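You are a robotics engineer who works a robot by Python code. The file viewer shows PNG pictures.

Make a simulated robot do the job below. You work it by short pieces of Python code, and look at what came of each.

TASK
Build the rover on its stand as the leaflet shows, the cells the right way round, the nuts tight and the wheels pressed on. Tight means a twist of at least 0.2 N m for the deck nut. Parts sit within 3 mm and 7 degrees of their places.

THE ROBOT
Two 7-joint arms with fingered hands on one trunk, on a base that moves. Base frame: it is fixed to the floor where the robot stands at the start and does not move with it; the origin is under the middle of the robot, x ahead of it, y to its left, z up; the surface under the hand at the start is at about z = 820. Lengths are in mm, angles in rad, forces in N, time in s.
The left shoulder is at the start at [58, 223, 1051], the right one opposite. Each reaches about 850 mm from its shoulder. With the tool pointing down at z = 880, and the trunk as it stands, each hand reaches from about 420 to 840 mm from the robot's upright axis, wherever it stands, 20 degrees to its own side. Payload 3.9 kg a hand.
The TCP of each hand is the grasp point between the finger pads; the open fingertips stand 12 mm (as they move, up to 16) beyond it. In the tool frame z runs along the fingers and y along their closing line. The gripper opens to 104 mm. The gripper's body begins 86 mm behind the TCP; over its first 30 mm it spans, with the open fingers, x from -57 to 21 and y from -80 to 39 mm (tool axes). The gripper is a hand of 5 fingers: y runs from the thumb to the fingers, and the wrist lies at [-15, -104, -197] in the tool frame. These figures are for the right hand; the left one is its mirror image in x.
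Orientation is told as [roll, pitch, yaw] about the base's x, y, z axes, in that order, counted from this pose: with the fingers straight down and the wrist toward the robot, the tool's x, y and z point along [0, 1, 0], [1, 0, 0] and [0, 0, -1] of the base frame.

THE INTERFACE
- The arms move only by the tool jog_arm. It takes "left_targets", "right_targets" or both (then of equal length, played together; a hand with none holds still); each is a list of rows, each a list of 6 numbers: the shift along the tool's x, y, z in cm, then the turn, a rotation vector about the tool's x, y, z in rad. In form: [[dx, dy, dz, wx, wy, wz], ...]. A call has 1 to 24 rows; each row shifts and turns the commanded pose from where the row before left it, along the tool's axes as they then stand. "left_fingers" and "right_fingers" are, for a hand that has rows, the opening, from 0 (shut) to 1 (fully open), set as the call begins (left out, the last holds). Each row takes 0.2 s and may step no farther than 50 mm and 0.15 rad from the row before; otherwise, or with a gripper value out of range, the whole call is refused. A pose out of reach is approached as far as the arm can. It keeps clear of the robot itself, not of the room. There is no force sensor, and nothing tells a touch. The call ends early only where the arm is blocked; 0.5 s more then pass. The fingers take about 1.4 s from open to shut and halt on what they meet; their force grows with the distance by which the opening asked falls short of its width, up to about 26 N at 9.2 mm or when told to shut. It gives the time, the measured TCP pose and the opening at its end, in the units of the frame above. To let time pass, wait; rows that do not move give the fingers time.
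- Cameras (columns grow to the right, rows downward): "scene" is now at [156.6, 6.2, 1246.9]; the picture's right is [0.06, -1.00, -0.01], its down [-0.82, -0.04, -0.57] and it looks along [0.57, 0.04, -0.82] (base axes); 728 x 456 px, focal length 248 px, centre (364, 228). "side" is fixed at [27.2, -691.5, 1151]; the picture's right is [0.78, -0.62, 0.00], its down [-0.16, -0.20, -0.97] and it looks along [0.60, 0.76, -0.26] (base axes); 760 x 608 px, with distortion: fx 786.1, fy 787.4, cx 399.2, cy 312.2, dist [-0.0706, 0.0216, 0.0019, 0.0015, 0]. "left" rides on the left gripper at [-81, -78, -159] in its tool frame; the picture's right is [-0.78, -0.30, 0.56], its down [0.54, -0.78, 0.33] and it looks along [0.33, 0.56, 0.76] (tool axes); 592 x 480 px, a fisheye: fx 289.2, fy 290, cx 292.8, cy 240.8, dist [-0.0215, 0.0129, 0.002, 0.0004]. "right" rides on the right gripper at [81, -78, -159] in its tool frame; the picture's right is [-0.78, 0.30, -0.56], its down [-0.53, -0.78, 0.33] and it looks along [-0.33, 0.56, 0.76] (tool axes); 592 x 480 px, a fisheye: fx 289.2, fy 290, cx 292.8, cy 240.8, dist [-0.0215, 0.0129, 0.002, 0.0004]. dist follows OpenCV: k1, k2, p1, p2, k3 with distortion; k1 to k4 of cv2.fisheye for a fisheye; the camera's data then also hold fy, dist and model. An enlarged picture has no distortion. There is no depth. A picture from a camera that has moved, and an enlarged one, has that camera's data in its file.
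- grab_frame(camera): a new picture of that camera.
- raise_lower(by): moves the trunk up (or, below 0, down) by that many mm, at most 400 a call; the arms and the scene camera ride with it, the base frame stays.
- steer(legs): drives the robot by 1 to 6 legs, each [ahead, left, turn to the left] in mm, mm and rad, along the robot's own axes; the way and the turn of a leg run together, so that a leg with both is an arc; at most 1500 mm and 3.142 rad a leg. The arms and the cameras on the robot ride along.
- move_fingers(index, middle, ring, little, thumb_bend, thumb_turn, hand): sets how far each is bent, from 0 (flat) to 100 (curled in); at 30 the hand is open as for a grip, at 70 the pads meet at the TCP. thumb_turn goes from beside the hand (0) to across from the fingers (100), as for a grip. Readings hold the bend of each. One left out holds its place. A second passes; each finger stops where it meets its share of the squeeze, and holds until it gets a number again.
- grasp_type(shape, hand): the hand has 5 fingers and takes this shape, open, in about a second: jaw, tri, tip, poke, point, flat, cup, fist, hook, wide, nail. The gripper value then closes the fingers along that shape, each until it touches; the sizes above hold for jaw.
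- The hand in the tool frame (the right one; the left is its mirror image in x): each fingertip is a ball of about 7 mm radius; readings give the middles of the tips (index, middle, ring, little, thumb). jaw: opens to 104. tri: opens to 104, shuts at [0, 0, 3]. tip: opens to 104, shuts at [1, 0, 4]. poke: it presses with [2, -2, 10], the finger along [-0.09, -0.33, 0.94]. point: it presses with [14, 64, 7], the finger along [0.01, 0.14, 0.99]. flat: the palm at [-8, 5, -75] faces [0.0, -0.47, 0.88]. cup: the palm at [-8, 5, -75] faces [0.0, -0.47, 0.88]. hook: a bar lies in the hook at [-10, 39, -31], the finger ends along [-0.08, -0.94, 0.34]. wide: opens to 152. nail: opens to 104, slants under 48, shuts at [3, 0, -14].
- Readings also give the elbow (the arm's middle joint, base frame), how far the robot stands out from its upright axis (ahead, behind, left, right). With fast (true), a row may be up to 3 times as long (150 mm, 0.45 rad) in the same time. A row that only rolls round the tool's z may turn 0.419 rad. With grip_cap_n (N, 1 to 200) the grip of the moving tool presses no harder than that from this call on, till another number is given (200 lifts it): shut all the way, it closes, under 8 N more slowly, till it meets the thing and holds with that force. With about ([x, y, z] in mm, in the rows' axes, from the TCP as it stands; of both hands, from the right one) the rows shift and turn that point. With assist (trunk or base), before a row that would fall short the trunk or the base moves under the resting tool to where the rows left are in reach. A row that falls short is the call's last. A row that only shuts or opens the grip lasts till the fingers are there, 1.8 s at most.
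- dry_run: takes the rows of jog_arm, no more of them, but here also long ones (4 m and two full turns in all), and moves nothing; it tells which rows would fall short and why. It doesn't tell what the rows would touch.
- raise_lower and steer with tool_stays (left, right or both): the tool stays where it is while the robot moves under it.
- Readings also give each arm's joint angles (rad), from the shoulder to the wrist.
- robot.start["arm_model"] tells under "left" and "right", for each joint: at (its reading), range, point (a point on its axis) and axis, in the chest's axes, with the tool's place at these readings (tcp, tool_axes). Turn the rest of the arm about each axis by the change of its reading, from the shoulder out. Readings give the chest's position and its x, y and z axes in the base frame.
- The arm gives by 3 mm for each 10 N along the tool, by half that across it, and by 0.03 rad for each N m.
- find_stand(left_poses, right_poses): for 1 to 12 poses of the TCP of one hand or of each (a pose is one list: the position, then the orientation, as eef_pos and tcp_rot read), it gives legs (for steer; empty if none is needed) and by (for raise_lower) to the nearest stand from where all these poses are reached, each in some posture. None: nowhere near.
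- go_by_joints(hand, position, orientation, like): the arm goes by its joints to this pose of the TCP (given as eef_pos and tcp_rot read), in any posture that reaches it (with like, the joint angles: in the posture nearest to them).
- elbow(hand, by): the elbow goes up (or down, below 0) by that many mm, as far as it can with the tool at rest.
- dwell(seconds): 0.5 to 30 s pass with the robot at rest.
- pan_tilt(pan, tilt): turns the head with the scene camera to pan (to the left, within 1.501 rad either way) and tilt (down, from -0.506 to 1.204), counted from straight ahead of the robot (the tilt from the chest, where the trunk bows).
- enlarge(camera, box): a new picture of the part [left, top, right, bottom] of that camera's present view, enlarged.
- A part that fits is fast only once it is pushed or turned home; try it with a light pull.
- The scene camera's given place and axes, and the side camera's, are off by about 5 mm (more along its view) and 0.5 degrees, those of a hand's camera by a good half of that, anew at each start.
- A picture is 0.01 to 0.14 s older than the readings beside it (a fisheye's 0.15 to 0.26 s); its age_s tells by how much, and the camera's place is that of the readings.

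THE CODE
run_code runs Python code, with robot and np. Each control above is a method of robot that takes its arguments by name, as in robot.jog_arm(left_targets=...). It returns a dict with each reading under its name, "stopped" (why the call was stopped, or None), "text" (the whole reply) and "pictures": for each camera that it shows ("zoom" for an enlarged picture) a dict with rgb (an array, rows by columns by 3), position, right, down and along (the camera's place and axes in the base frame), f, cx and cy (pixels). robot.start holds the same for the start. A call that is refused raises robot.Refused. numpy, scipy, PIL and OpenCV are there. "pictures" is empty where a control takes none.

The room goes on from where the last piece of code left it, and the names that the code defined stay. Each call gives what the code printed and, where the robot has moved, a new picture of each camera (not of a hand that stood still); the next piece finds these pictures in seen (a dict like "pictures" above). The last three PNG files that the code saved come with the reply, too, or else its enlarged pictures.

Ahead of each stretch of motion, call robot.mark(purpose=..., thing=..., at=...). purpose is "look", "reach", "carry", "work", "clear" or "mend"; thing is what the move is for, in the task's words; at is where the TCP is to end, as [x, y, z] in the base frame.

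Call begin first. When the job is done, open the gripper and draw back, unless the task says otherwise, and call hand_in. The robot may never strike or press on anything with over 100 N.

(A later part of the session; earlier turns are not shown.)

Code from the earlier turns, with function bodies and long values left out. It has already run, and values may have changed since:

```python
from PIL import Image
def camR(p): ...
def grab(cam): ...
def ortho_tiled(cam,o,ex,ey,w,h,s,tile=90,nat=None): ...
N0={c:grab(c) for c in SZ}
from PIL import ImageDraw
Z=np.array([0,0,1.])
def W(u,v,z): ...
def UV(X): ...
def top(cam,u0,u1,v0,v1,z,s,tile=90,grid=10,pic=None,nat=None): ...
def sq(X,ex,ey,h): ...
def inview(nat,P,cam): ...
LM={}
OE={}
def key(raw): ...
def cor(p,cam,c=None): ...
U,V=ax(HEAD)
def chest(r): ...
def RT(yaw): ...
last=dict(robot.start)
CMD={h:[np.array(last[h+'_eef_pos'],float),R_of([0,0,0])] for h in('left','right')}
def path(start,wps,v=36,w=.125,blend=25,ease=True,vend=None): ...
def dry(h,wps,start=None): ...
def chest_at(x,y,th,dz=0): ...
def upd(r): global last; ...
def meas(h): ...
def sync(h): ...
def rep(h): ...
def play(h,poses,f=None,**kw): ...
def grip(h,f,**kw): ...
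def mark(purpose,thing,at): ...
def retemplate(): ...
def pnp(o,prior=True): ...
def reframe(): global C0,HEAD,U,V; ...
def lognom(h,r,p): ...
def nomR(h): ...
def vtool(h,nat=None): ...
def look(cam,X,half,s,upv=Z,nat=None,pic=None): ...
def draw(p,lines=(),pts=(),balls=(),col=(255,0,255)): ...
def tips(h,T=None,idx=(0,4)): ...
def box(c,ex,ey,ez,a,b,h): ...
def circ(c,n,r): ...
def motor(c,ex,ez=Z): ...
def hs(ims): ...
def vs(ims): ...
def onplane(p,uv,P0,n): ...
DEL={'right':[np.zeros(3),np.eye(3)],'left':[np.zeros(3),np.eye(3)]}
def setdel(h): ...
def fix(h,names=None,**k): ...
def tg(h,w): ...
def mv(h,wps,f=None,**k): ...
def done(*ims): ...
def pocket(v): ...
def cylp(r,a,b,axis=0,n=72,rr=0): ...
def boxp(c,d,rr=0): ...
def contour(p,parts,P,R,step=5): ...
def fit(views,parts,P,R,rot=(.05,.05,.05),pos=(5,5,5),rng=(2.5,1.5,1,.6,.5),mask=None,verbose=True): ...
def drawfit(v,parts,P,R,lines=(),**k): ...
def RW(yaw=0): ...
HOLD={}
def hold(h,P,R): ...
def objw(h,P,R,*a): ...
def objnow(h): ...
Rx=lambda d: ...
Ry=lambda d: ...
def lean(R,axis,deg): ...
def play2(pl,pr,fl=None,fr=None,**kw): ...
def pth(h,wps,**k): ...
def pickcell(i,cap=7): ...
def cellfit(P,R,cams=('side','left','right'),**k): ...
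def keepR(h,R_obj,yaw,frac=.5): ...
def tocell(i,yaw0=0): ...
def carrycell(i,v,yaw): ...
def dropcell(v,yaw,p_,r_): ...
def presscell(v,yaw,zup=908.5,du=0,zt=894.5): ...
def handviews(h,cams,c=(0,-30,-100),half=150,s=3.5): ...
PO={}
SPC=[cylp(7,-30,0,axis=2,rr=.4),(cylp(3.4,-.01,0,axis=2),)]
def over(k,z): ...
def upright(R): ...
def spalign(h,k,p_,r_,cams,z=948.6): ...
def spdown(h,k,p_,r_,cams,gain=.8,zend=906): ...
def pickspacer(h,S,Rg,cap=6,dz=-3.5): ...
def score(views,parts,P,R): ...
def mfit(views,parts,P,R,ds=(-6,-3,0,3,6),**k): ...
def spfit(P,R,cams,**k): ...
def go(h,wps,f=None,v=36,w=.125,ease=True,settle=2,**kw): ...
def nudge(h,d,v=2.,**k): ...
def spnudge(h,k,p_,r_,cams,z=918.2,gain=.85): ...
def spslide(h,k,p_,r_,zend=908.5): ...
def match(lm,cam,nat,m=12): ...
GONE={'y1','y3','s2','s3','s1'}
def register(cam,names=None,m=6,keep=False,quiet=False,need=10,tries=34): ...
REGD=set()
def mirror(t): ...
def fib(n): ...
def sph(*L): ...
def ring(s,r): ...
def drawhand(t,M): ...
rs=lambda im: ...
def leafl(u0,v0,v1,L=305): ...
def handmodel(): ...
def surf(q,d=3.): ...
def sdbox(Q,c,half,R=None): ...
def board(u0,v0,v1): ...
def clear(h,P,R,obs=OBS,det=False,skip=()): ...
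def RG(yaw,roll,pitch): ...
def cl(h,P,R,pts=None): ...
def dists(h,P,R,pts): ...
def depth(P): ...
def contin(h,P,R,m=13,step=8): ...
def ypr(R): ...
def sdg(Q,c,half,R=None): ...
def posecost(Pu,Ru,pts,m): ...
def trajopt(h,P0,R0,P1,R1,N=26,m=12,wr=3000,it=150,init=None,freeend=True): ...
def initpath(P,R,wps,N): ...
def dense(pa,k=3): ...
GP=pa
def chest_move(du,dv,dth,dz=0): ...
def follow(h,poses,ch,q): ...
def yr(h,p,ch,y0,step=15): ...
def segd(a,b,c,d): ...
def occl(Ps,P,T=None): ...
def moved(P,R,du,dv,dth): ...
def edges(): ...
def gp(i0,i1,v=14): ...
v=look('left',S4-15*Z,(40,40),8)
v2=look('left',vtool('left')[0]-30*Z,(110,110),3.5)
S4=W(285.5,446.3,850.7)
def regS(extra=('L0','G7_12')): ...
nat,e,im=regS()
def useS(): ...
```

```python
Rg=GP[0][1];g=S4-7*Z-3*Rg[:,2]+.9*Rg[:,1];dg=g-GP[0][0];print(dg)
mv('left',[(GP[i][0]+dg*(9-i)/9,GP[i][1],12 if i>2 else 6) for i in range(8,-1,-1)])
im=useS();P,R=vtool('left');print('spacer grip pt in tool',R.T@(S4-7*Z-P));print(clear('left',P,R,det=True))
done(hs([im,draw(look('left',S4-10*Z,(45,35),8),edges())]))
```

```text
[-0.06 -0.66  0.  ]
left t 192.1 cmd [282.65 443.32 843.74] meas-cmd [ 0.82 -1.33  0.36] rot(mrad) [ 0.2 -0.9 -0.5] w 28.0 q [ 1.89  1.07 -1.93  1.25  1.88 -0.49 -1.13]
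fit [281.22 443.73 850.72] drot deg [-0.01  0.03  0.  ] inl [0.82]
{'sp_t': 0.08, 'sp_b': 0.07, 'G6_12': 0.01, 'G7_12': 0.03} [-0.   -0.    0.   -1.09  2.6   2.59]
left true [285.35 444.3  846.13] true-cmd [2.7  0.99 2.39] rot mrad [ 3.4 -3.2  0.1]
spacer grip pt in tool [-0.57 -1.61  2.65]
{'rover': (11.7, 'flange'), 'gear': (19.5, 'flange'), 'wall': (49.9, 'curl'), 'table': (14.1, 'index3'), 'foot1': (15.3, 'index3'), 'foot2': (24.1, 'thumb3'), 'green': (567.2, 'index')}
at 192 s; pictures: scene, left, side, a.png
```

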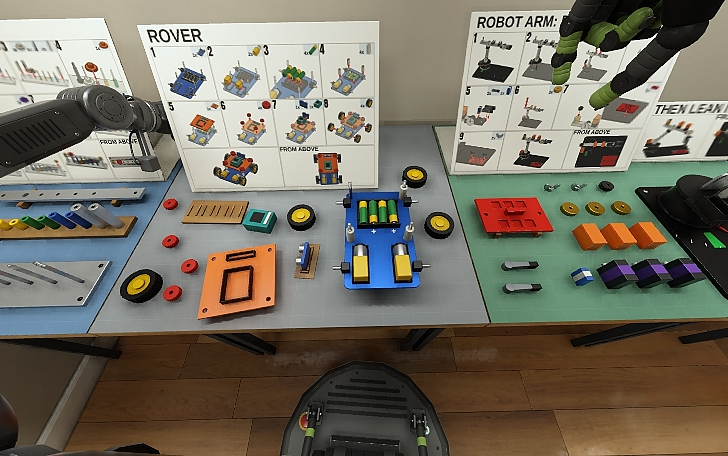

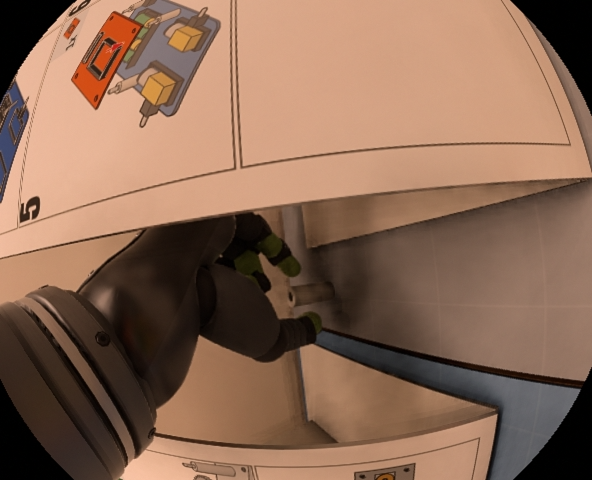

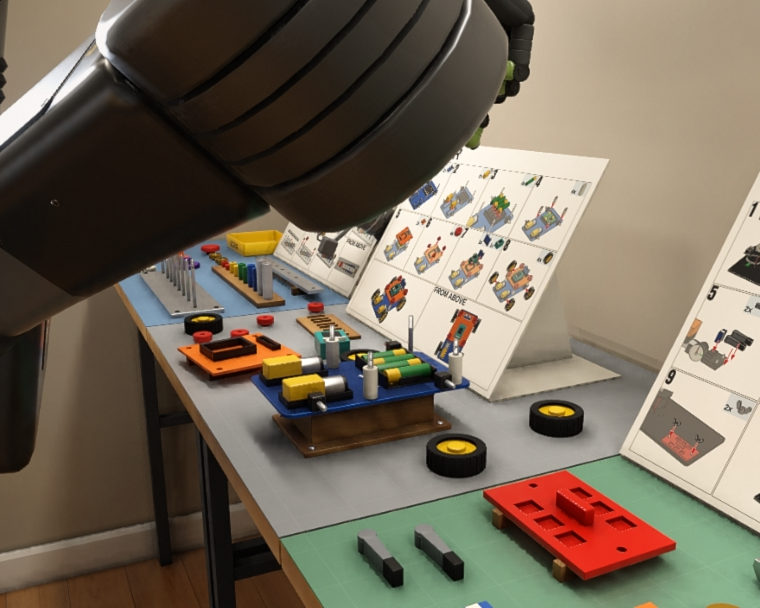

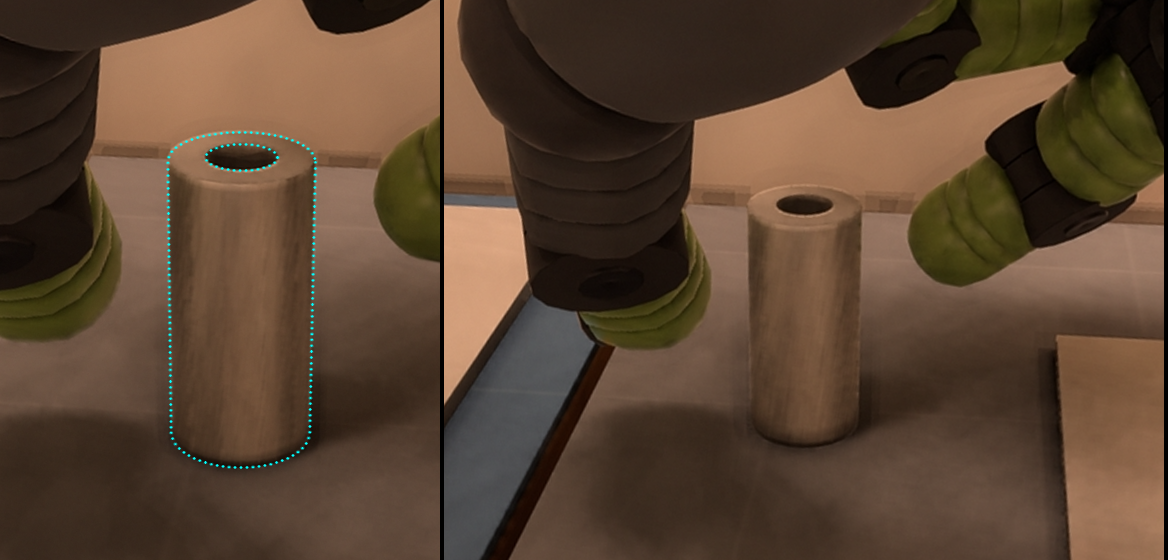

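```python
HOLD['left']=(R.T@(S4-P),R.T@RW())
grip('left',0,grip_cap_n=6)
mark('carry','spacer',over('FL',905))
c,Rc=CMD['left']
mv('left',[(GP[0][0]+dg+W(1,0,6)-W(0,0,0),GP[0][1],5)]+[(GP[i][0],GP[i][1],12) for i in range(2,7)])
nat=grab('left');N0['left']=nat;P,R=vtool('left');Ps=P+R@HOLD['left'][0];Rs=R@HOLD['left'][1]
v=look('left',Ps-15*Z,(35,30),9)
p_,r_=mfit([v],SPC,Ps,Rs,rot=(.08,.08,.001),pos=(1.5,1.5,1.5),ds=(0,));print(R.T@(p_-P),HOLD['left'][0],np.degrees([r_[:,2]@U,r_[:,2]@V]))
done(drawfit(v,SPC,p_,r_))
```

```text
left t 193.7 cmd [282.65 443.32 843.74] meas-cmd [ 0.84 -1.42  0.36] rot(mrad) [ 0.2 -0.9 -0.5] w 8.5 q [ 1.89  1.07 -1.93  1.25  1.88 -0.49 -1.13]
left t 195.5 cmd [295.1  448.99 883.68] meas-cmd [ 0.47 -0.51  2.12] rot(mrad) [-1.1 -2.1  4.1] w 7.6 q [ 1.93  1.04 -1.87  1.15  1.93 -0.6  -1.1 ]
fit [297.5 452.1 890.6] drot deg [0.01 0.06 0.  ] inl [0.79]
[ 5.28 -0.6  -1.37] [ 3.75 -1.62 -2.86] [2.84 3.03]
at 195 s; pictures: scene, left, side, a.png
```

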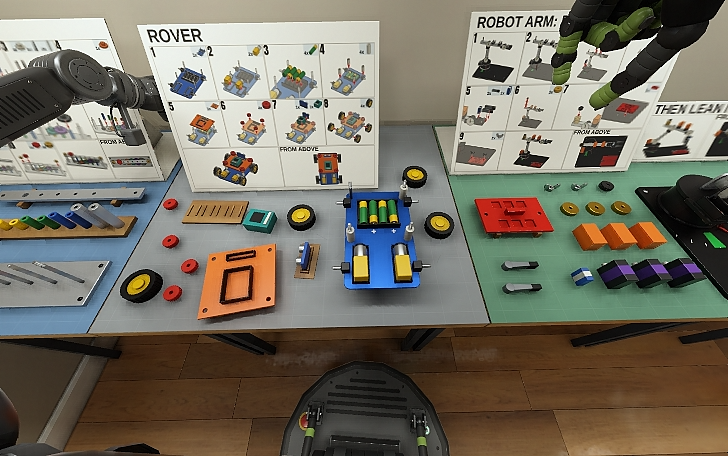

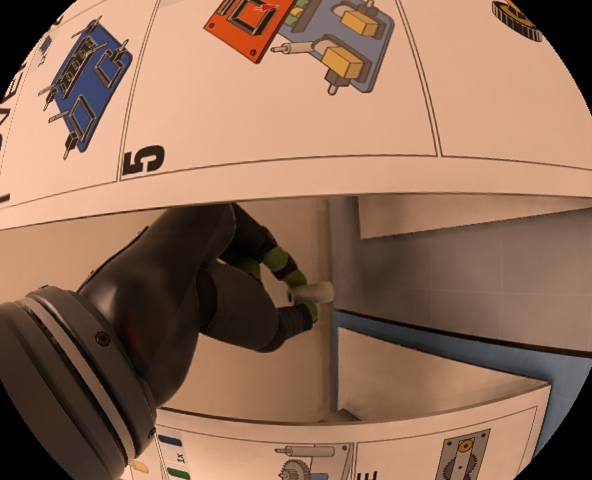

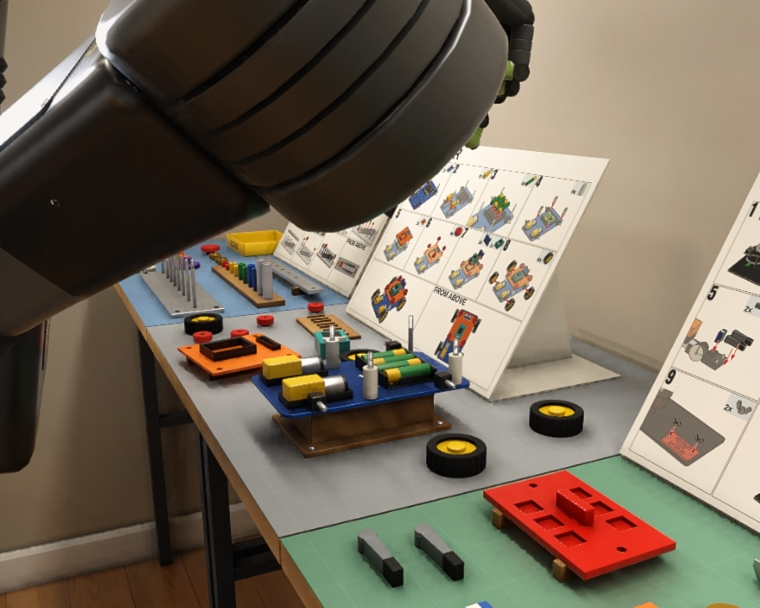

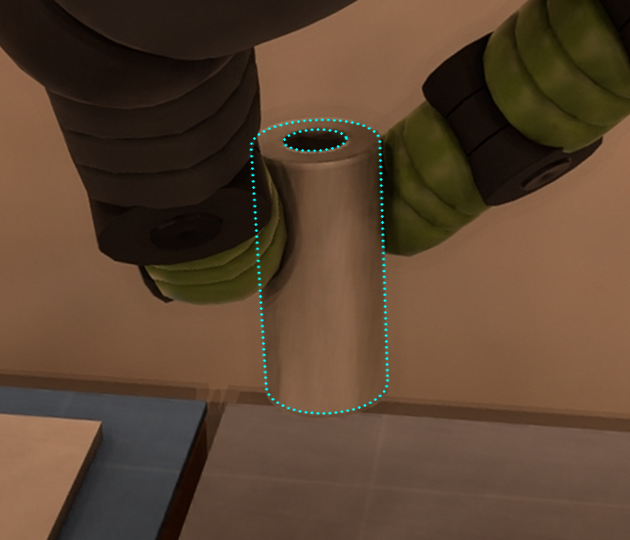

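```python
hold('left',p_,r_)
DEL['left']=[W(1.3,1.3,3.5)-W(0,0,0),np.eye(3)]
T1=objw('left',over('FL',953),upright(r_ if False else RW()))
print(np.round(ypr(T1[1]),1))
Rf=T1[1]
wps=gp(6,38,15)+[GP[41]+(24,),(W(170,445,1110),GP[-1][1],36),(W(70,330,1075),RG(-48,26,-5),45),(T1[0]+W(-8,40,45)-W(0,0,0),Rf,45),(T1[0]+12*Z,Rf,22),(T1[0],Rf,7)]
ps=path((GP[6][0],GP[6][1]),wps);print(len(ps),[clear('left',*p) for p in ps])
o=follow('left',ps,chest(last),np.array(last['left_joint angles']));print(max(x[0] for x in o),min(x[1] for x in o))
```

```text
in tool [ 5.28 -0.6  -1.37]
[-56.9  39.   -2. ]
33 [12.2, 11.9, 11.3, 10.2, 9.8, 8.9, 8.0, 7.2, 7.2, 10.1, 9.7, 12.9, 12.5, 10.4, 11.1, 14.2, 26.5, 47.6, 71.3, 93.6, 113.6, 131.6, 139.2, 138.1, 136.2, 134.4, 132.5, 129.2, 121.9, 112.4, 105.7, 102.1, 101.0]
0.048256794171435025 0.20061145334652064
at 195 s; pictures: none, as the robot has not moved
```

```python
mv('left',wps)
fix('left');register('side');register('scene')
P,R=objnow('left')
p_,r_,im=spfit(P,R,('left','side'));print('off',UV(p_-30*r_[:,2])-UV(over('FL',917.1)))
done(im)
```

```text
left t 204.4 cmd [ 43.4   46.39 945.13] meas-cmd [-0.18  0.34  2.27] rot(mrad) [ 3.4  0.6 -3.3] w 5.9 q [ 2.35  0.46 -1.95  2.26  0.96 -1.19  0.86]
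left reg n 10 med 0.05 bad [] e [-3.13 -1.73 -0.45]
left true [ 44.47  45.93 949.54] true-cmd [ 1.07 -0.46  4.42] rot mrad [ 3.6  1.7 -1. ]
side reg n 10 med 0.06 bad [] e [ 0.47 -0.56  0.11]
scene reg n 10 med 0.07 bad [] e [ 0.33 -0.58 -0.09]
fit [ 44.62  47.45 954.12] drot deg [-0.01  0.02  0.  ] inl [0.7, 0.56]
bottom [ 44.04  48.27 924.13] tilt u,v deg [ 1.1  -1.56]
off [-3.04 -1.74  7.03]
at 204 s; pictures: scene, left, side, a.png
```

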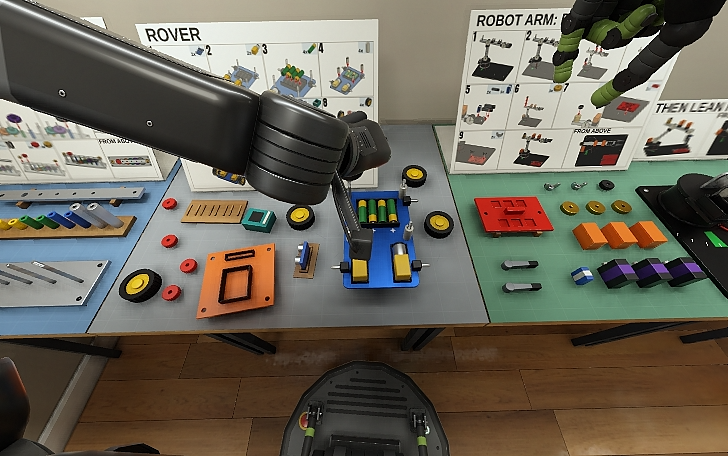

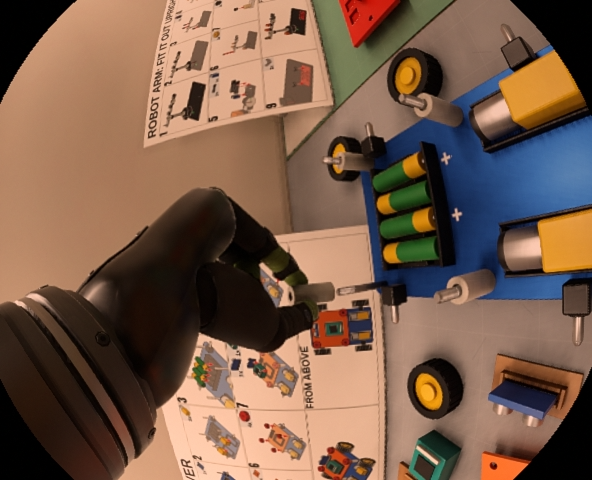

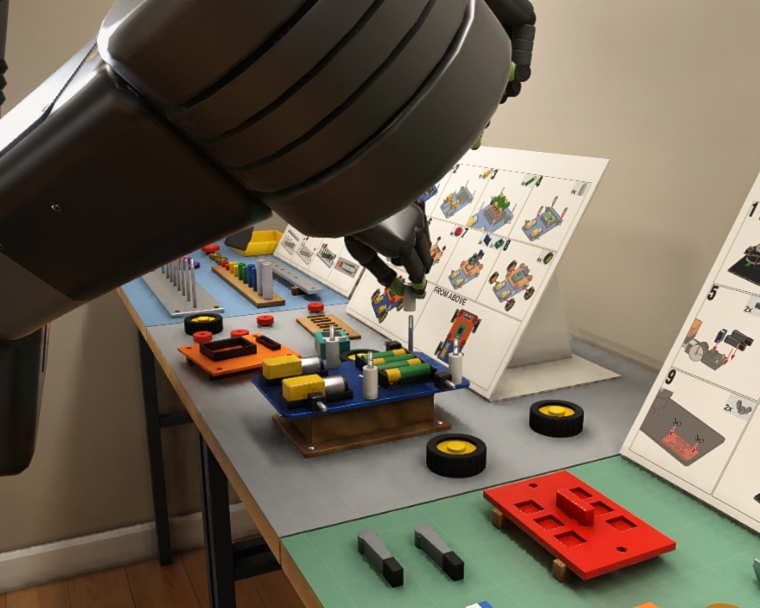

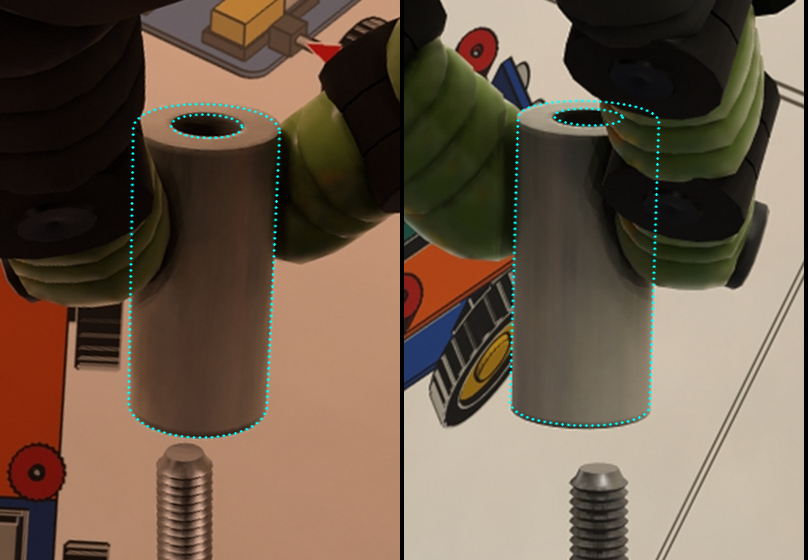

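```python
p_,r_,im=spnudge('left','FL',p_,r_,('left','side'));done(im)
```

```text
in tool [ 3.62 -1.11 -2.99]
left t 205.8 cmd [ 45.98  47.86 939.19] meas-cmd [-1.82  0.19  1.41] rot(mrad) [ 3.4  0.6 -3.3] w 5.9 q [ 2.33  0.46 -1.96  2.26  0.94 -1.19  0.87]
left reg n 10 med 0.06 bad [] e [-1.62 -0.27  1.37]
left true [ 47.29  47.23 942.02] true-cmd [ 1.31 -0.64  2.83] rot mrad [ 3.9  2.5 -1.4]
fit [ 47.55  48.85 946.58] drot deg [-0.02  0.    0.  ] inl [0.66, 0.68]
bottom [ 46.92  49.59 916.6 ] tilt u,v deg [ 1.21 -1.42]
off [-0.15 -0.42 -0.5 ]
at 206 s; pictures: scene, left, side, a.png
```

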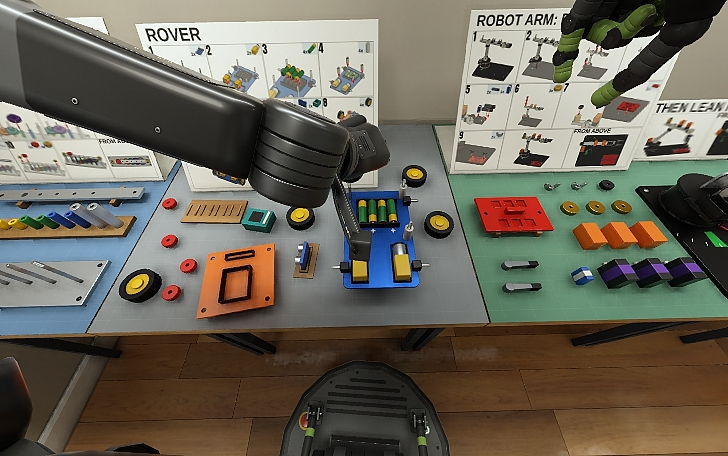

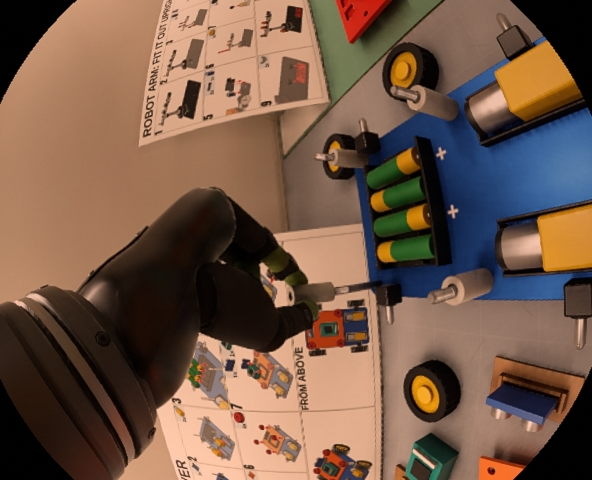

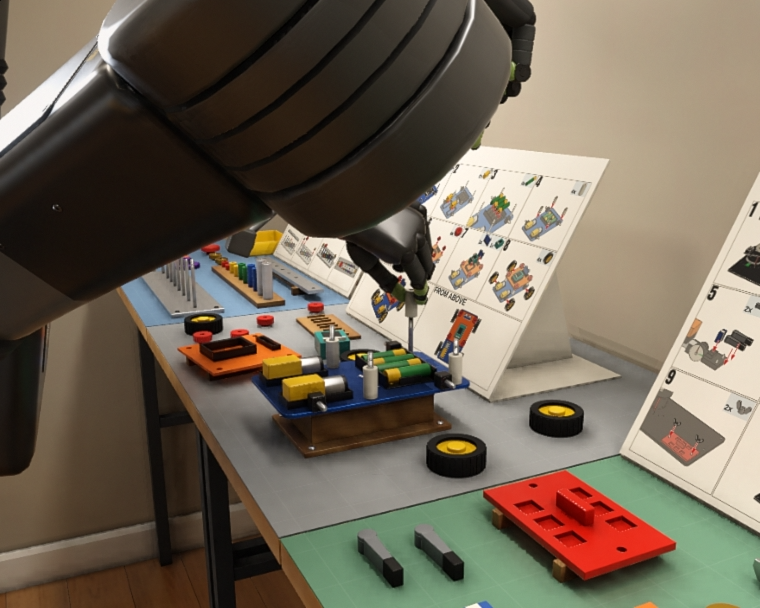

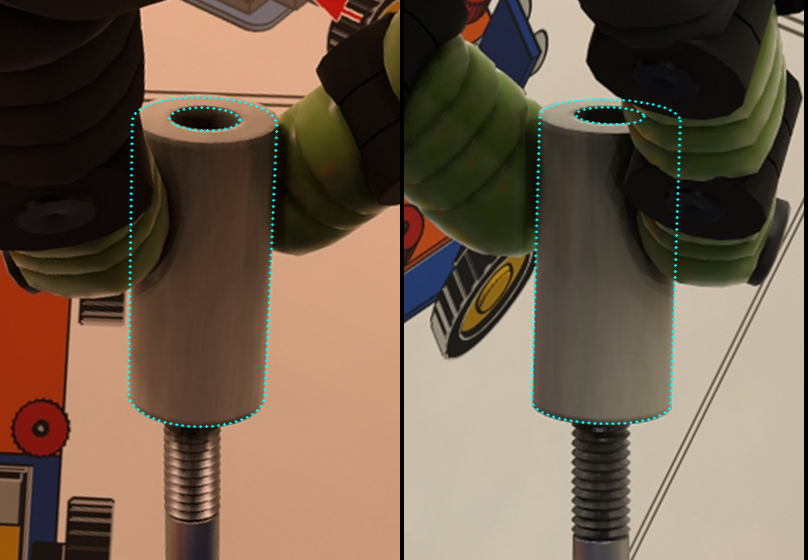

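```python
spslide('left','FL',p_,r_)
fix('left')
p2,r2,im=spfit(over('FL',901.1),RW(),('left','side'));done(im)
```

```text
left t 208.1 cmd [ 45.5   49.02 901.11] meas-cmd [-0.48 -0.68  1.29] rot(mrad) [ 3.4  0.6 -3.3] w 8.1 q [ 2.23  0.44 -2.02  2.27  0.79 -1.2   0.95]
left t 209.9 cmd [ 45.5   49.02 901.11] meas-cmd [-0.08 -0.59  1.49] rot(mrad) [ 3.4  0.6 -3.3] w 29.3 q [ 2.23  0.44 -2.02  2.27  0.79 -1.2   0.95]
left reg n 10 med 0.05 bad [] e [-2.66 -0.27  2.41]
left true [ 48.02  48.39 903.8 ] true-cmd [ 2.52 -0.63  2.69] rot mrad [ 3.4  2.5 -1.4]
fit [ 47.19  50.2  901.05] drot deg [ 0. -0.  0.] inl [0.73, 0.7]
bottom [ 47.25  50.22 871.05] tilt u,v deg [-0.12 -0.04]
at 210 s; pictures: scene, left, side, a.png
```

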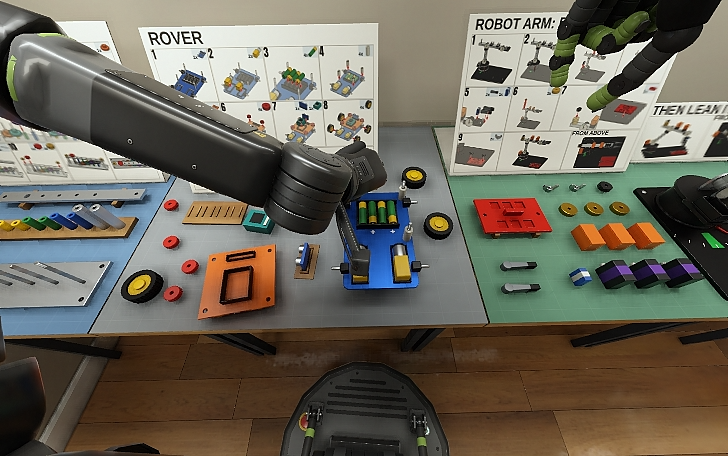

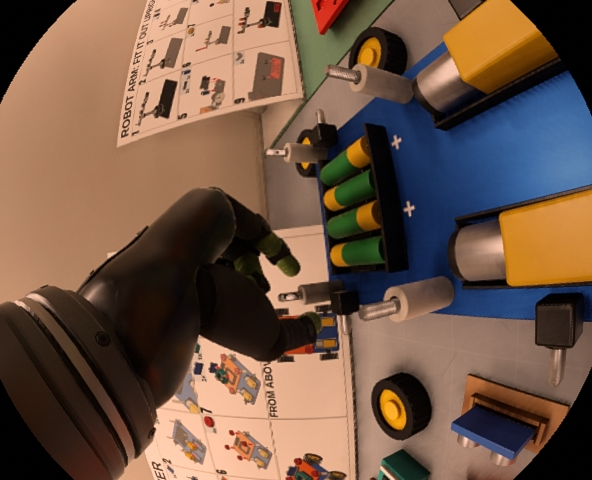

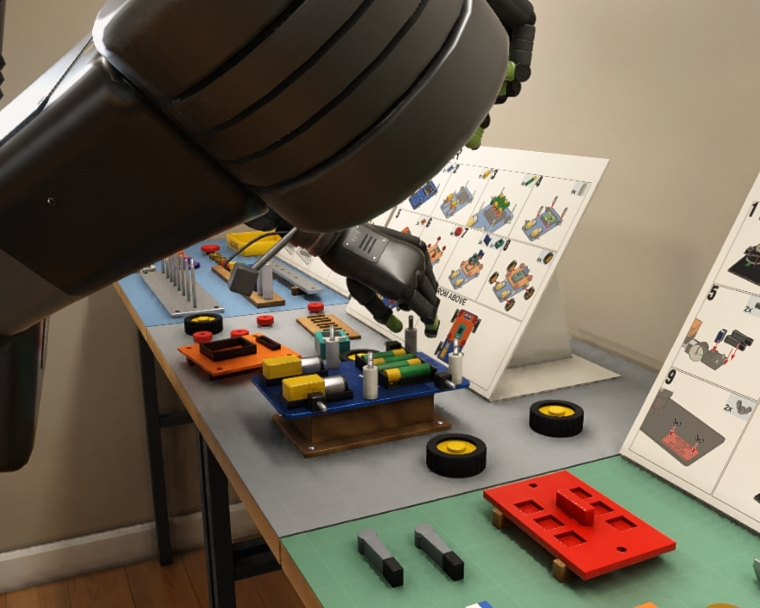

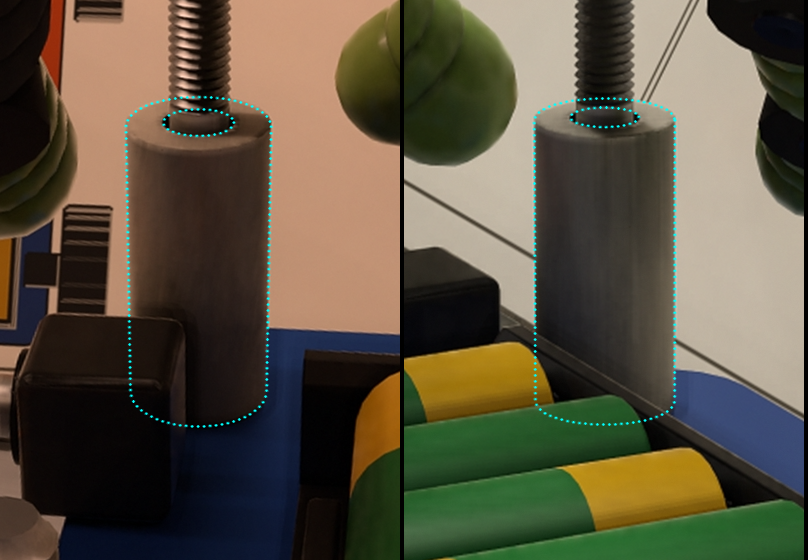

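```python
register('scene');register('right');register('side')
for k in('d1','d2','d3','d4'): print(k,UV(LM[k]['X']))
a=top('scene',-180,-20,165,325,838.2,5);b=top('right',-180,-20,165,325,838.2,5)
c=look('side',W(-101,243,838),(100,45),7)
done(hs([a,b]),c['rgb'])
```

```text
scene reg n 10 med 0.07 bad [] e [ 0.23 -0.7   0.02]
right reg n 10 med 0.06 bad [] e [ 1.44  0.2  -1.28]
side reg n 10 med 0.04 bad [] e [ 0.48 -0.48  0.19]
d1 [-63.22 302.05 838.38]
d2 [-46.61 202.92 838.38]
d3 [-156.09  286.49  838.36]
d4 [-139.82  187.29  838.37]
at 210 s; pictures: a.png, b.png
```

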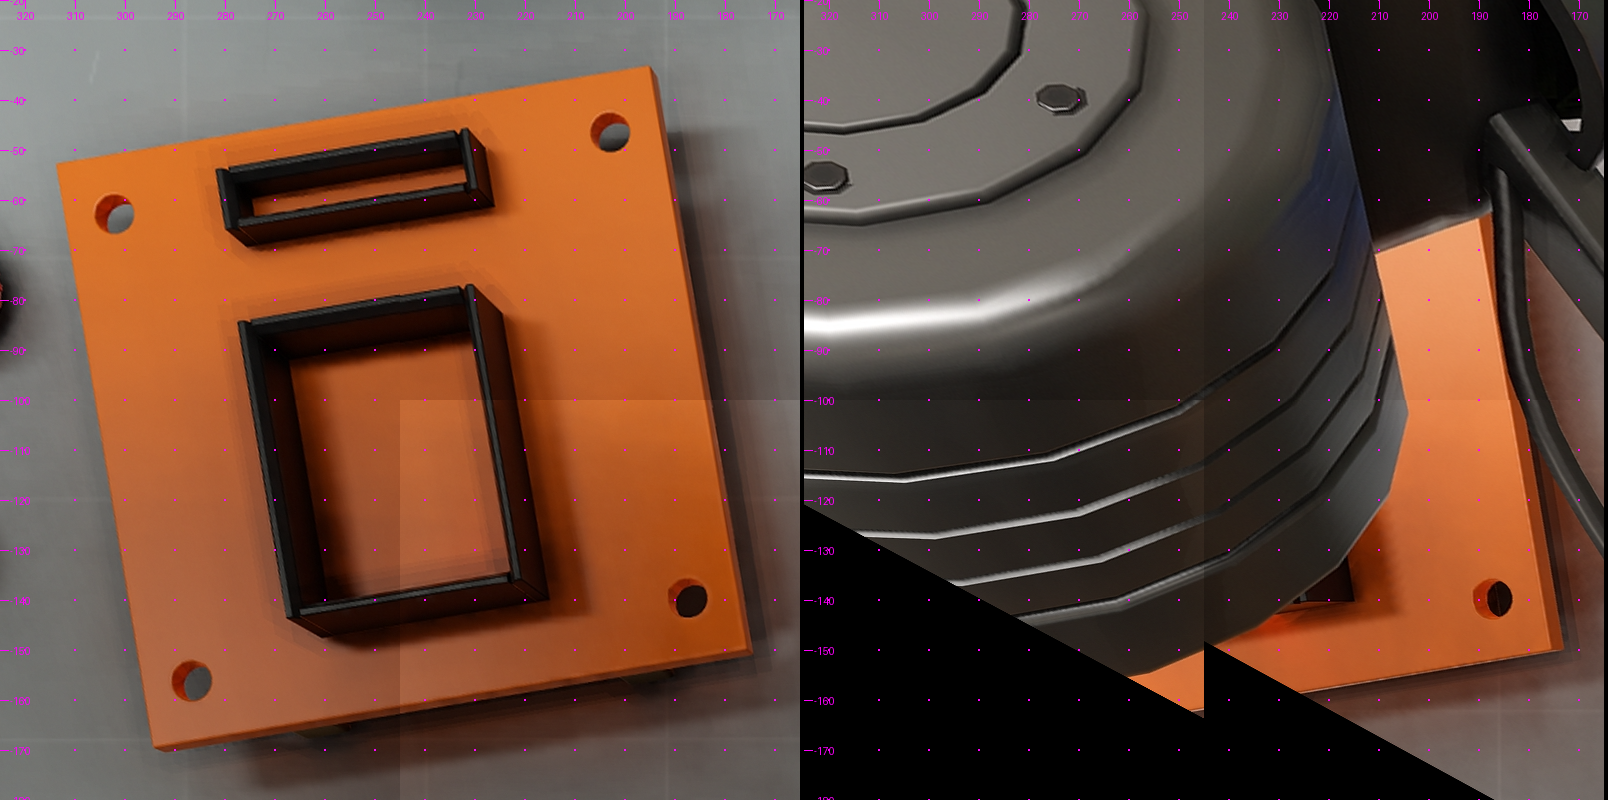

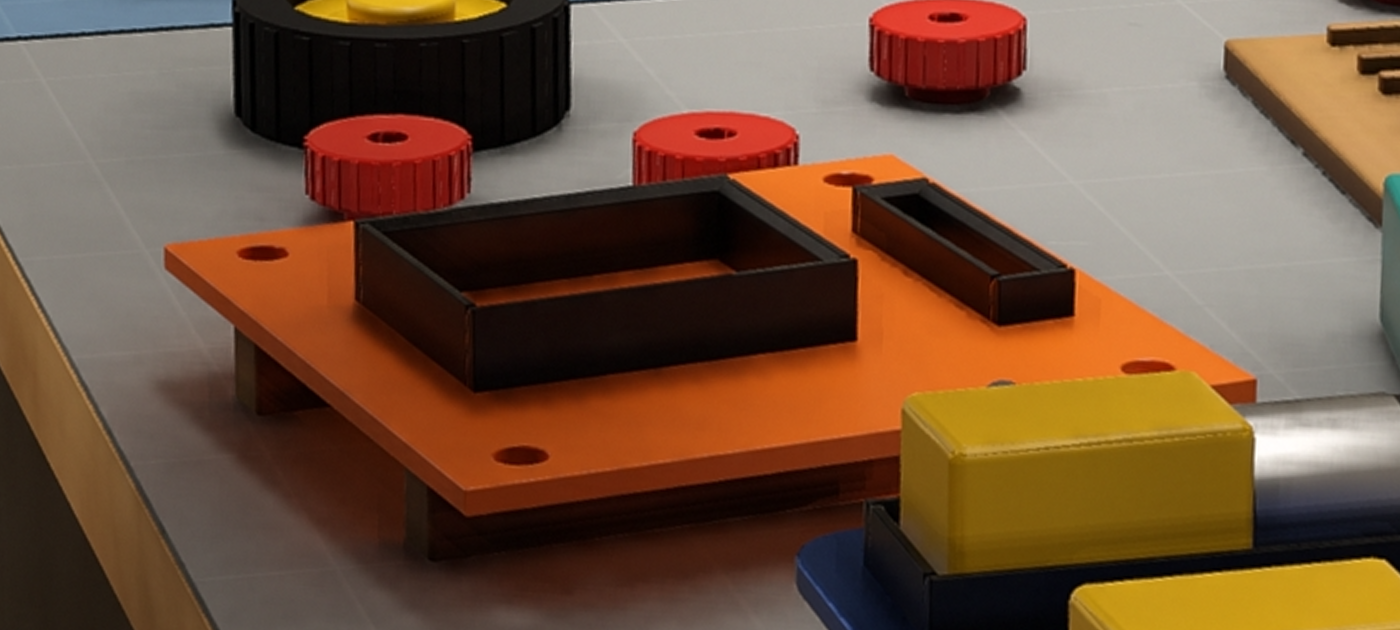

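```python
H=np.array([UV(LM[k]['X']) for k in('d1','d2','d3','d4')]);DC=W(*H.mean(0))
d=(H[0]+H[1]-H[2]-H[3]);e=(H[0]+H[2]-H[1]-H[3]);DY=np.degrees((np.arctan2(d[1],d[0])+np.arctan2(-e[0],e[1]))/2);print(UV(DC),DY,np.linalg.norm(d)/2,np.linalg.norm(e)/2)
CHN=chest(last)
g=DC+RW(DY)@[-3,0,9.5]
print('left',yr('left',g,CHN,-120,5),'right',yr('right',g,CHN,90,10))
print(dry('left',[(CMD['left'][0]+60*Z,CMD['left'][1]),(g+80*Z,RT(DY-90)),(g,RT(DY-90))]))
print(dry('right',[(W(-40,0,1080),RT(70)),(g+80*Z,RT(DY+90)),(g,RT(DY+90)),(g+120*Z,RT(DY+90)),(W(-3,0,950),RT(90)),(W(-3,0,914),RT(90))]))
for n in('n1','n2','n3','n4'): print(n,UV(LM[n]['X']),yr('left',LM[n]['X'],CHN,-120,10),yr('right',LM[n]['X'],CHN,90,10))
for k in PO: print(k,'L',yr('left',over(k,915),CHN,-60,10),'R',yr('right',over(k,915),CHN,60,10))
```

```text
[-101.44  244.69  838.37] 9.46550289440299 94.33770735406306 100.52019644010603
left [-270, -70] right [20, 150]
every row is in reach
left fingertips at the last pose, as now bent (base frame): [[457.0, 164.0, 845.0], [467.0, 190.0, 898.0], [483.0, 191.0, 906.0], [495.0, 192.0, 912.0], [459.0, 208.0, 846.0]]
right hand would fall short: row 2, 3, 4, 5 (row 2: the arm would meet the other arm; short by 255.0 mm and 0.454 rad; another posture of the arm reaches the last pose; with assist the robot looks for a place from which the rows are in reach)
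right fingertips at the last pose, as now bent (base frame): [[510.0, -52.0, 910.0], [513.0, -80.0, 962.0], [528.0, -86.0, 970.0], [539.0, -89.0, 976.0], [500.0, -96.0, 911.0]]
n1 [ 77.66 444.54 833.67] [-180, 150] None
n2 [-17.85 404.66 833.68] [-210, 110] None
n3 [-72.31 347.46 833.67] [-230, -30] None
n4 [-122.78  357.95  833.67] [-240, -50] None
FL L [-230, 120] R [-110, 190]
FR L [-190, 100] R [-130, 210]
RL L [-260, 110] R [-100, 240]
RR L [-250, 90] R [-120, 250]
at 210 s; pictures: scene, side
```

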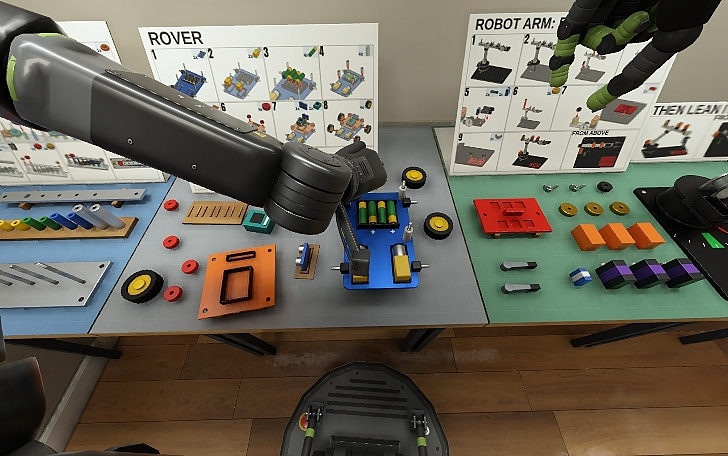

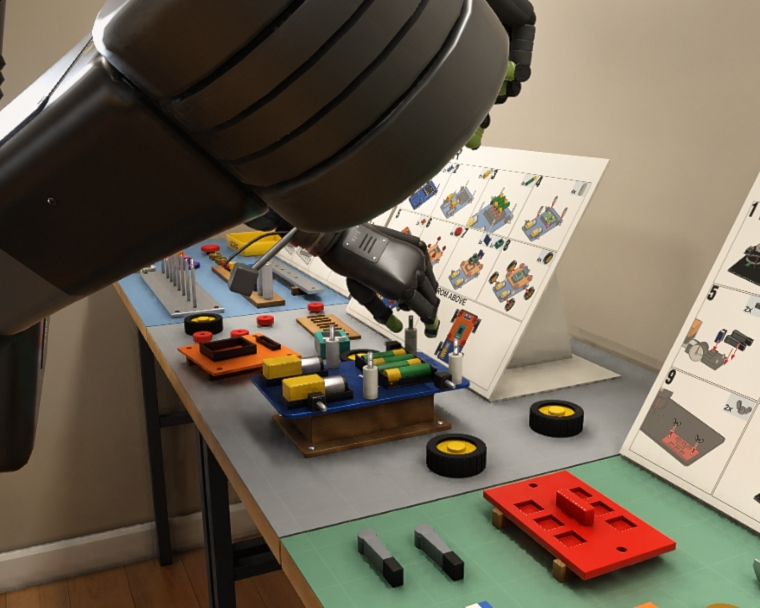

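```python
gD=DC+RW(DY)@[-3,0,13];RgD=RT(DY-90)
mark('clear','spacer',over('FL',950))
c,R=CMD['left'];go('left',[(c+36*Z,R,20)],settle=0,ease=True)
mark('reach','deck',gD)
mv('left',[(W(20,120,975),RG(-66,24,0)),(gD+W(8,-12,75)-W(0,0,0),RgD),(gD+50*Z,RgD,18)],v=40,settle=0)
r=upd(robot.grasp_type(shape='tri',hand='left'));print(last['left_fingertips'],last['left_width'],last['left_bend']);rep('left')
fix('left')
```

```text
left t 211.1 cmd [ 45.5   49.02 937.11] meas-cmd [-1.98 -0.8   1.29] rot(mrad) [ 3.4  0.6 -4.3] w 29.5 q [ 2.3   0.46 -1.96  2.26  0.91 -1.19  0.87]
left t 214.2 cmd [-106.91  244.82  898.68] meas-cmd [ 1.21 -2.06  0.82] rot(mrad) [-1.6  1.6 -4.6] w 29.5 q [ 2.3   1.54 -1.94  2.4   2.03 -1.11 -0.52]
[[-7.6, 55.7, 3.5], [10.0, 51.4, 3.3], [24.8, -7.5, -55.2], [35.4, -9.7, -61.8], [-0.3, -58.9, 1.8]] 97.8 [31.0, 36.0, 95.0, 96.0, 31.0, 97.0]
left t 215.1 cmd [-106.91  244.82  898.68] meas-cmd [ 1.68 -1.85  1.82] rot(mrad) [-2.5  1.5 -4.6] w 97.8 q [ 2.29  1.55 -1.94  2.4   2.03 -1.11 -0.52]
left reg n 10 med 0.06 bad [] e [-0.26 -0.21  1.14]
left true [-105.41  243.98  900.49] true-cmd [ 1.5  -0.84  1.82] rot mrad [-0.9  1.7 -4.8]
at 215 s; pictures: scene, left, side, 2052_zoom.png, 2053_zoom.png, 2054_zoom.png
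```

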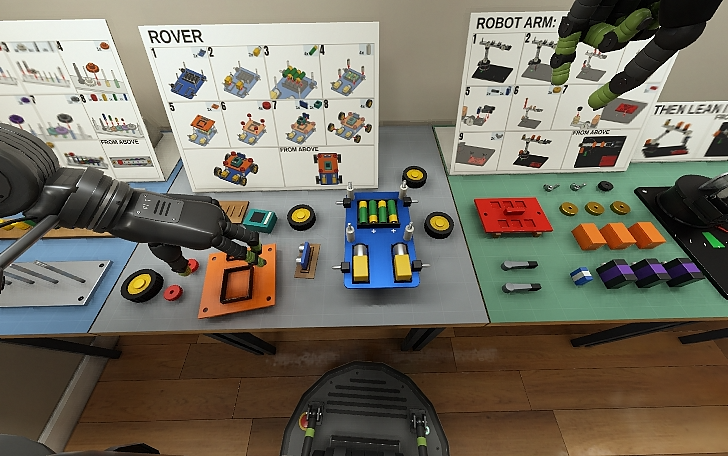

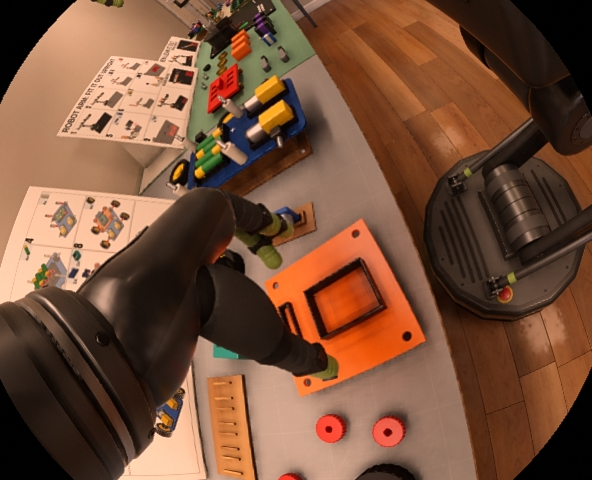

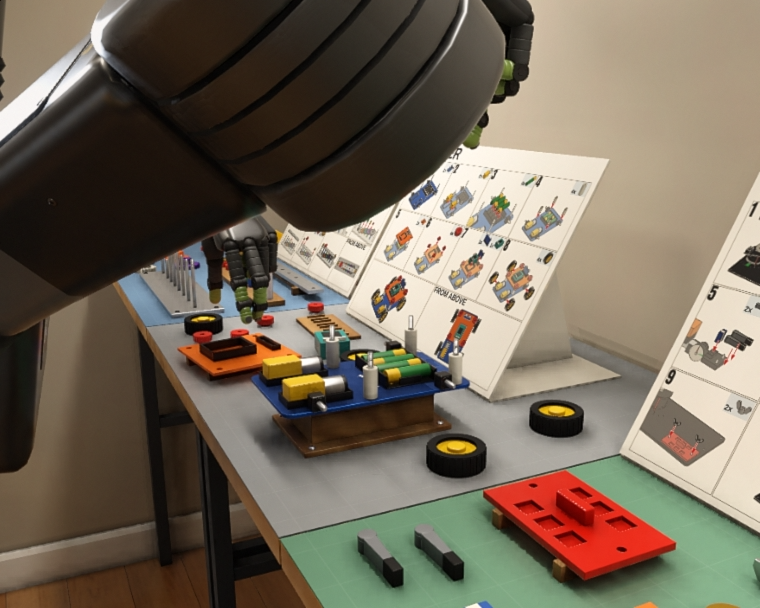

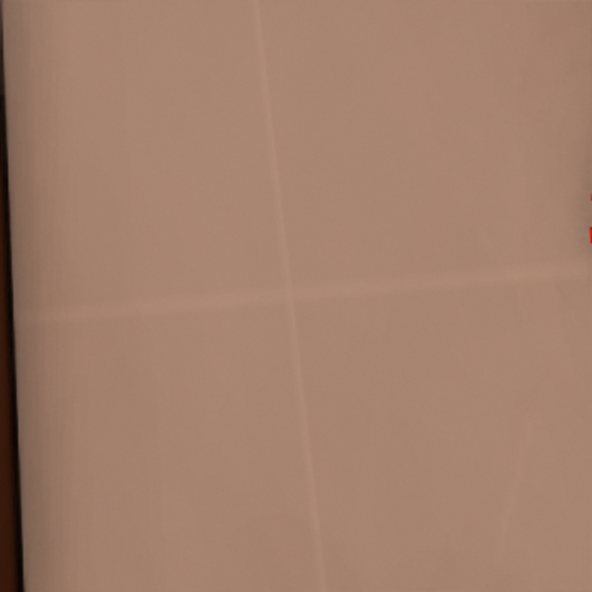

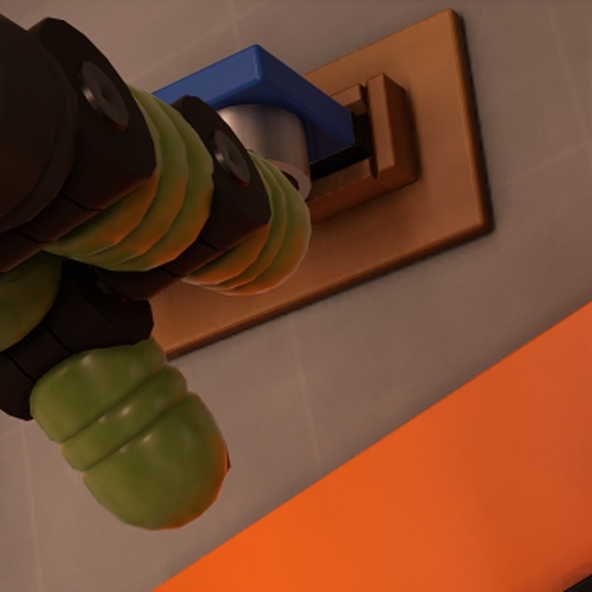

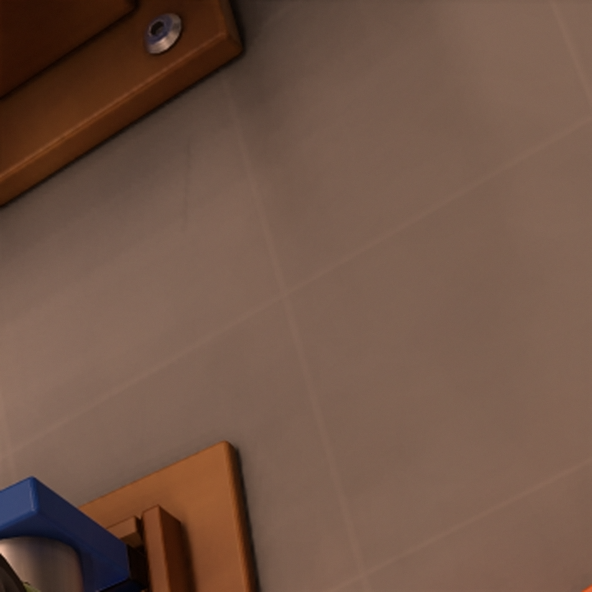

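```python
register('scene');register('side')
def topd(cam,C,yaw,hw,hh,z,s):
    R=RW(yaw);o=C+R@[hh,hw,z];return ortho_tiled(cam,o,-R[:,1],-R[:,0],2*hw,2*hh,s,150,N0[cam])
def gridim(im,hw,hh,s,g=10):
    I=Image.fromarray(im);d=ImageDraw.Draw(I)
    for x in np.arange(-(hh//g)*g,hh+.1,g):
        d.text((2,(hh-x)*s-5),'%g'%x,fill=(255,0,255))
        for y in np.arange(-(hw//g)*g,hw+.1,g): d.rectangle([(hw-y)*s-.5,(hh-x)*s-.5,(hw-y)*s+.5,(hh-x)*s+.5],fill=(0,255,255))
    for y in np.arange(-(hw//g)*g,hw+.1,g): d.text(((hw-y)*s-8,2),'%g'%y,fill=(255,0,255))
    return np.array(I)
a=hs([gridim(topd(c,DC,DY,65,65,0,6),65,65,6) for c in('left','scene')])
b=hs([gridim(topd(c,DC,DY,35,55,12,7),35,55,7) for c in('left','scene','side')])
done(a,b)
```

```text
scene reg n 10 med 0.08 bad [] e [ 0.12 -0.77 -0.05]
side reg n 10 med 0.04 bad [] e [ 0.41 -0.54  0.16]
at 215 s; pictures: a.png, b.png
```

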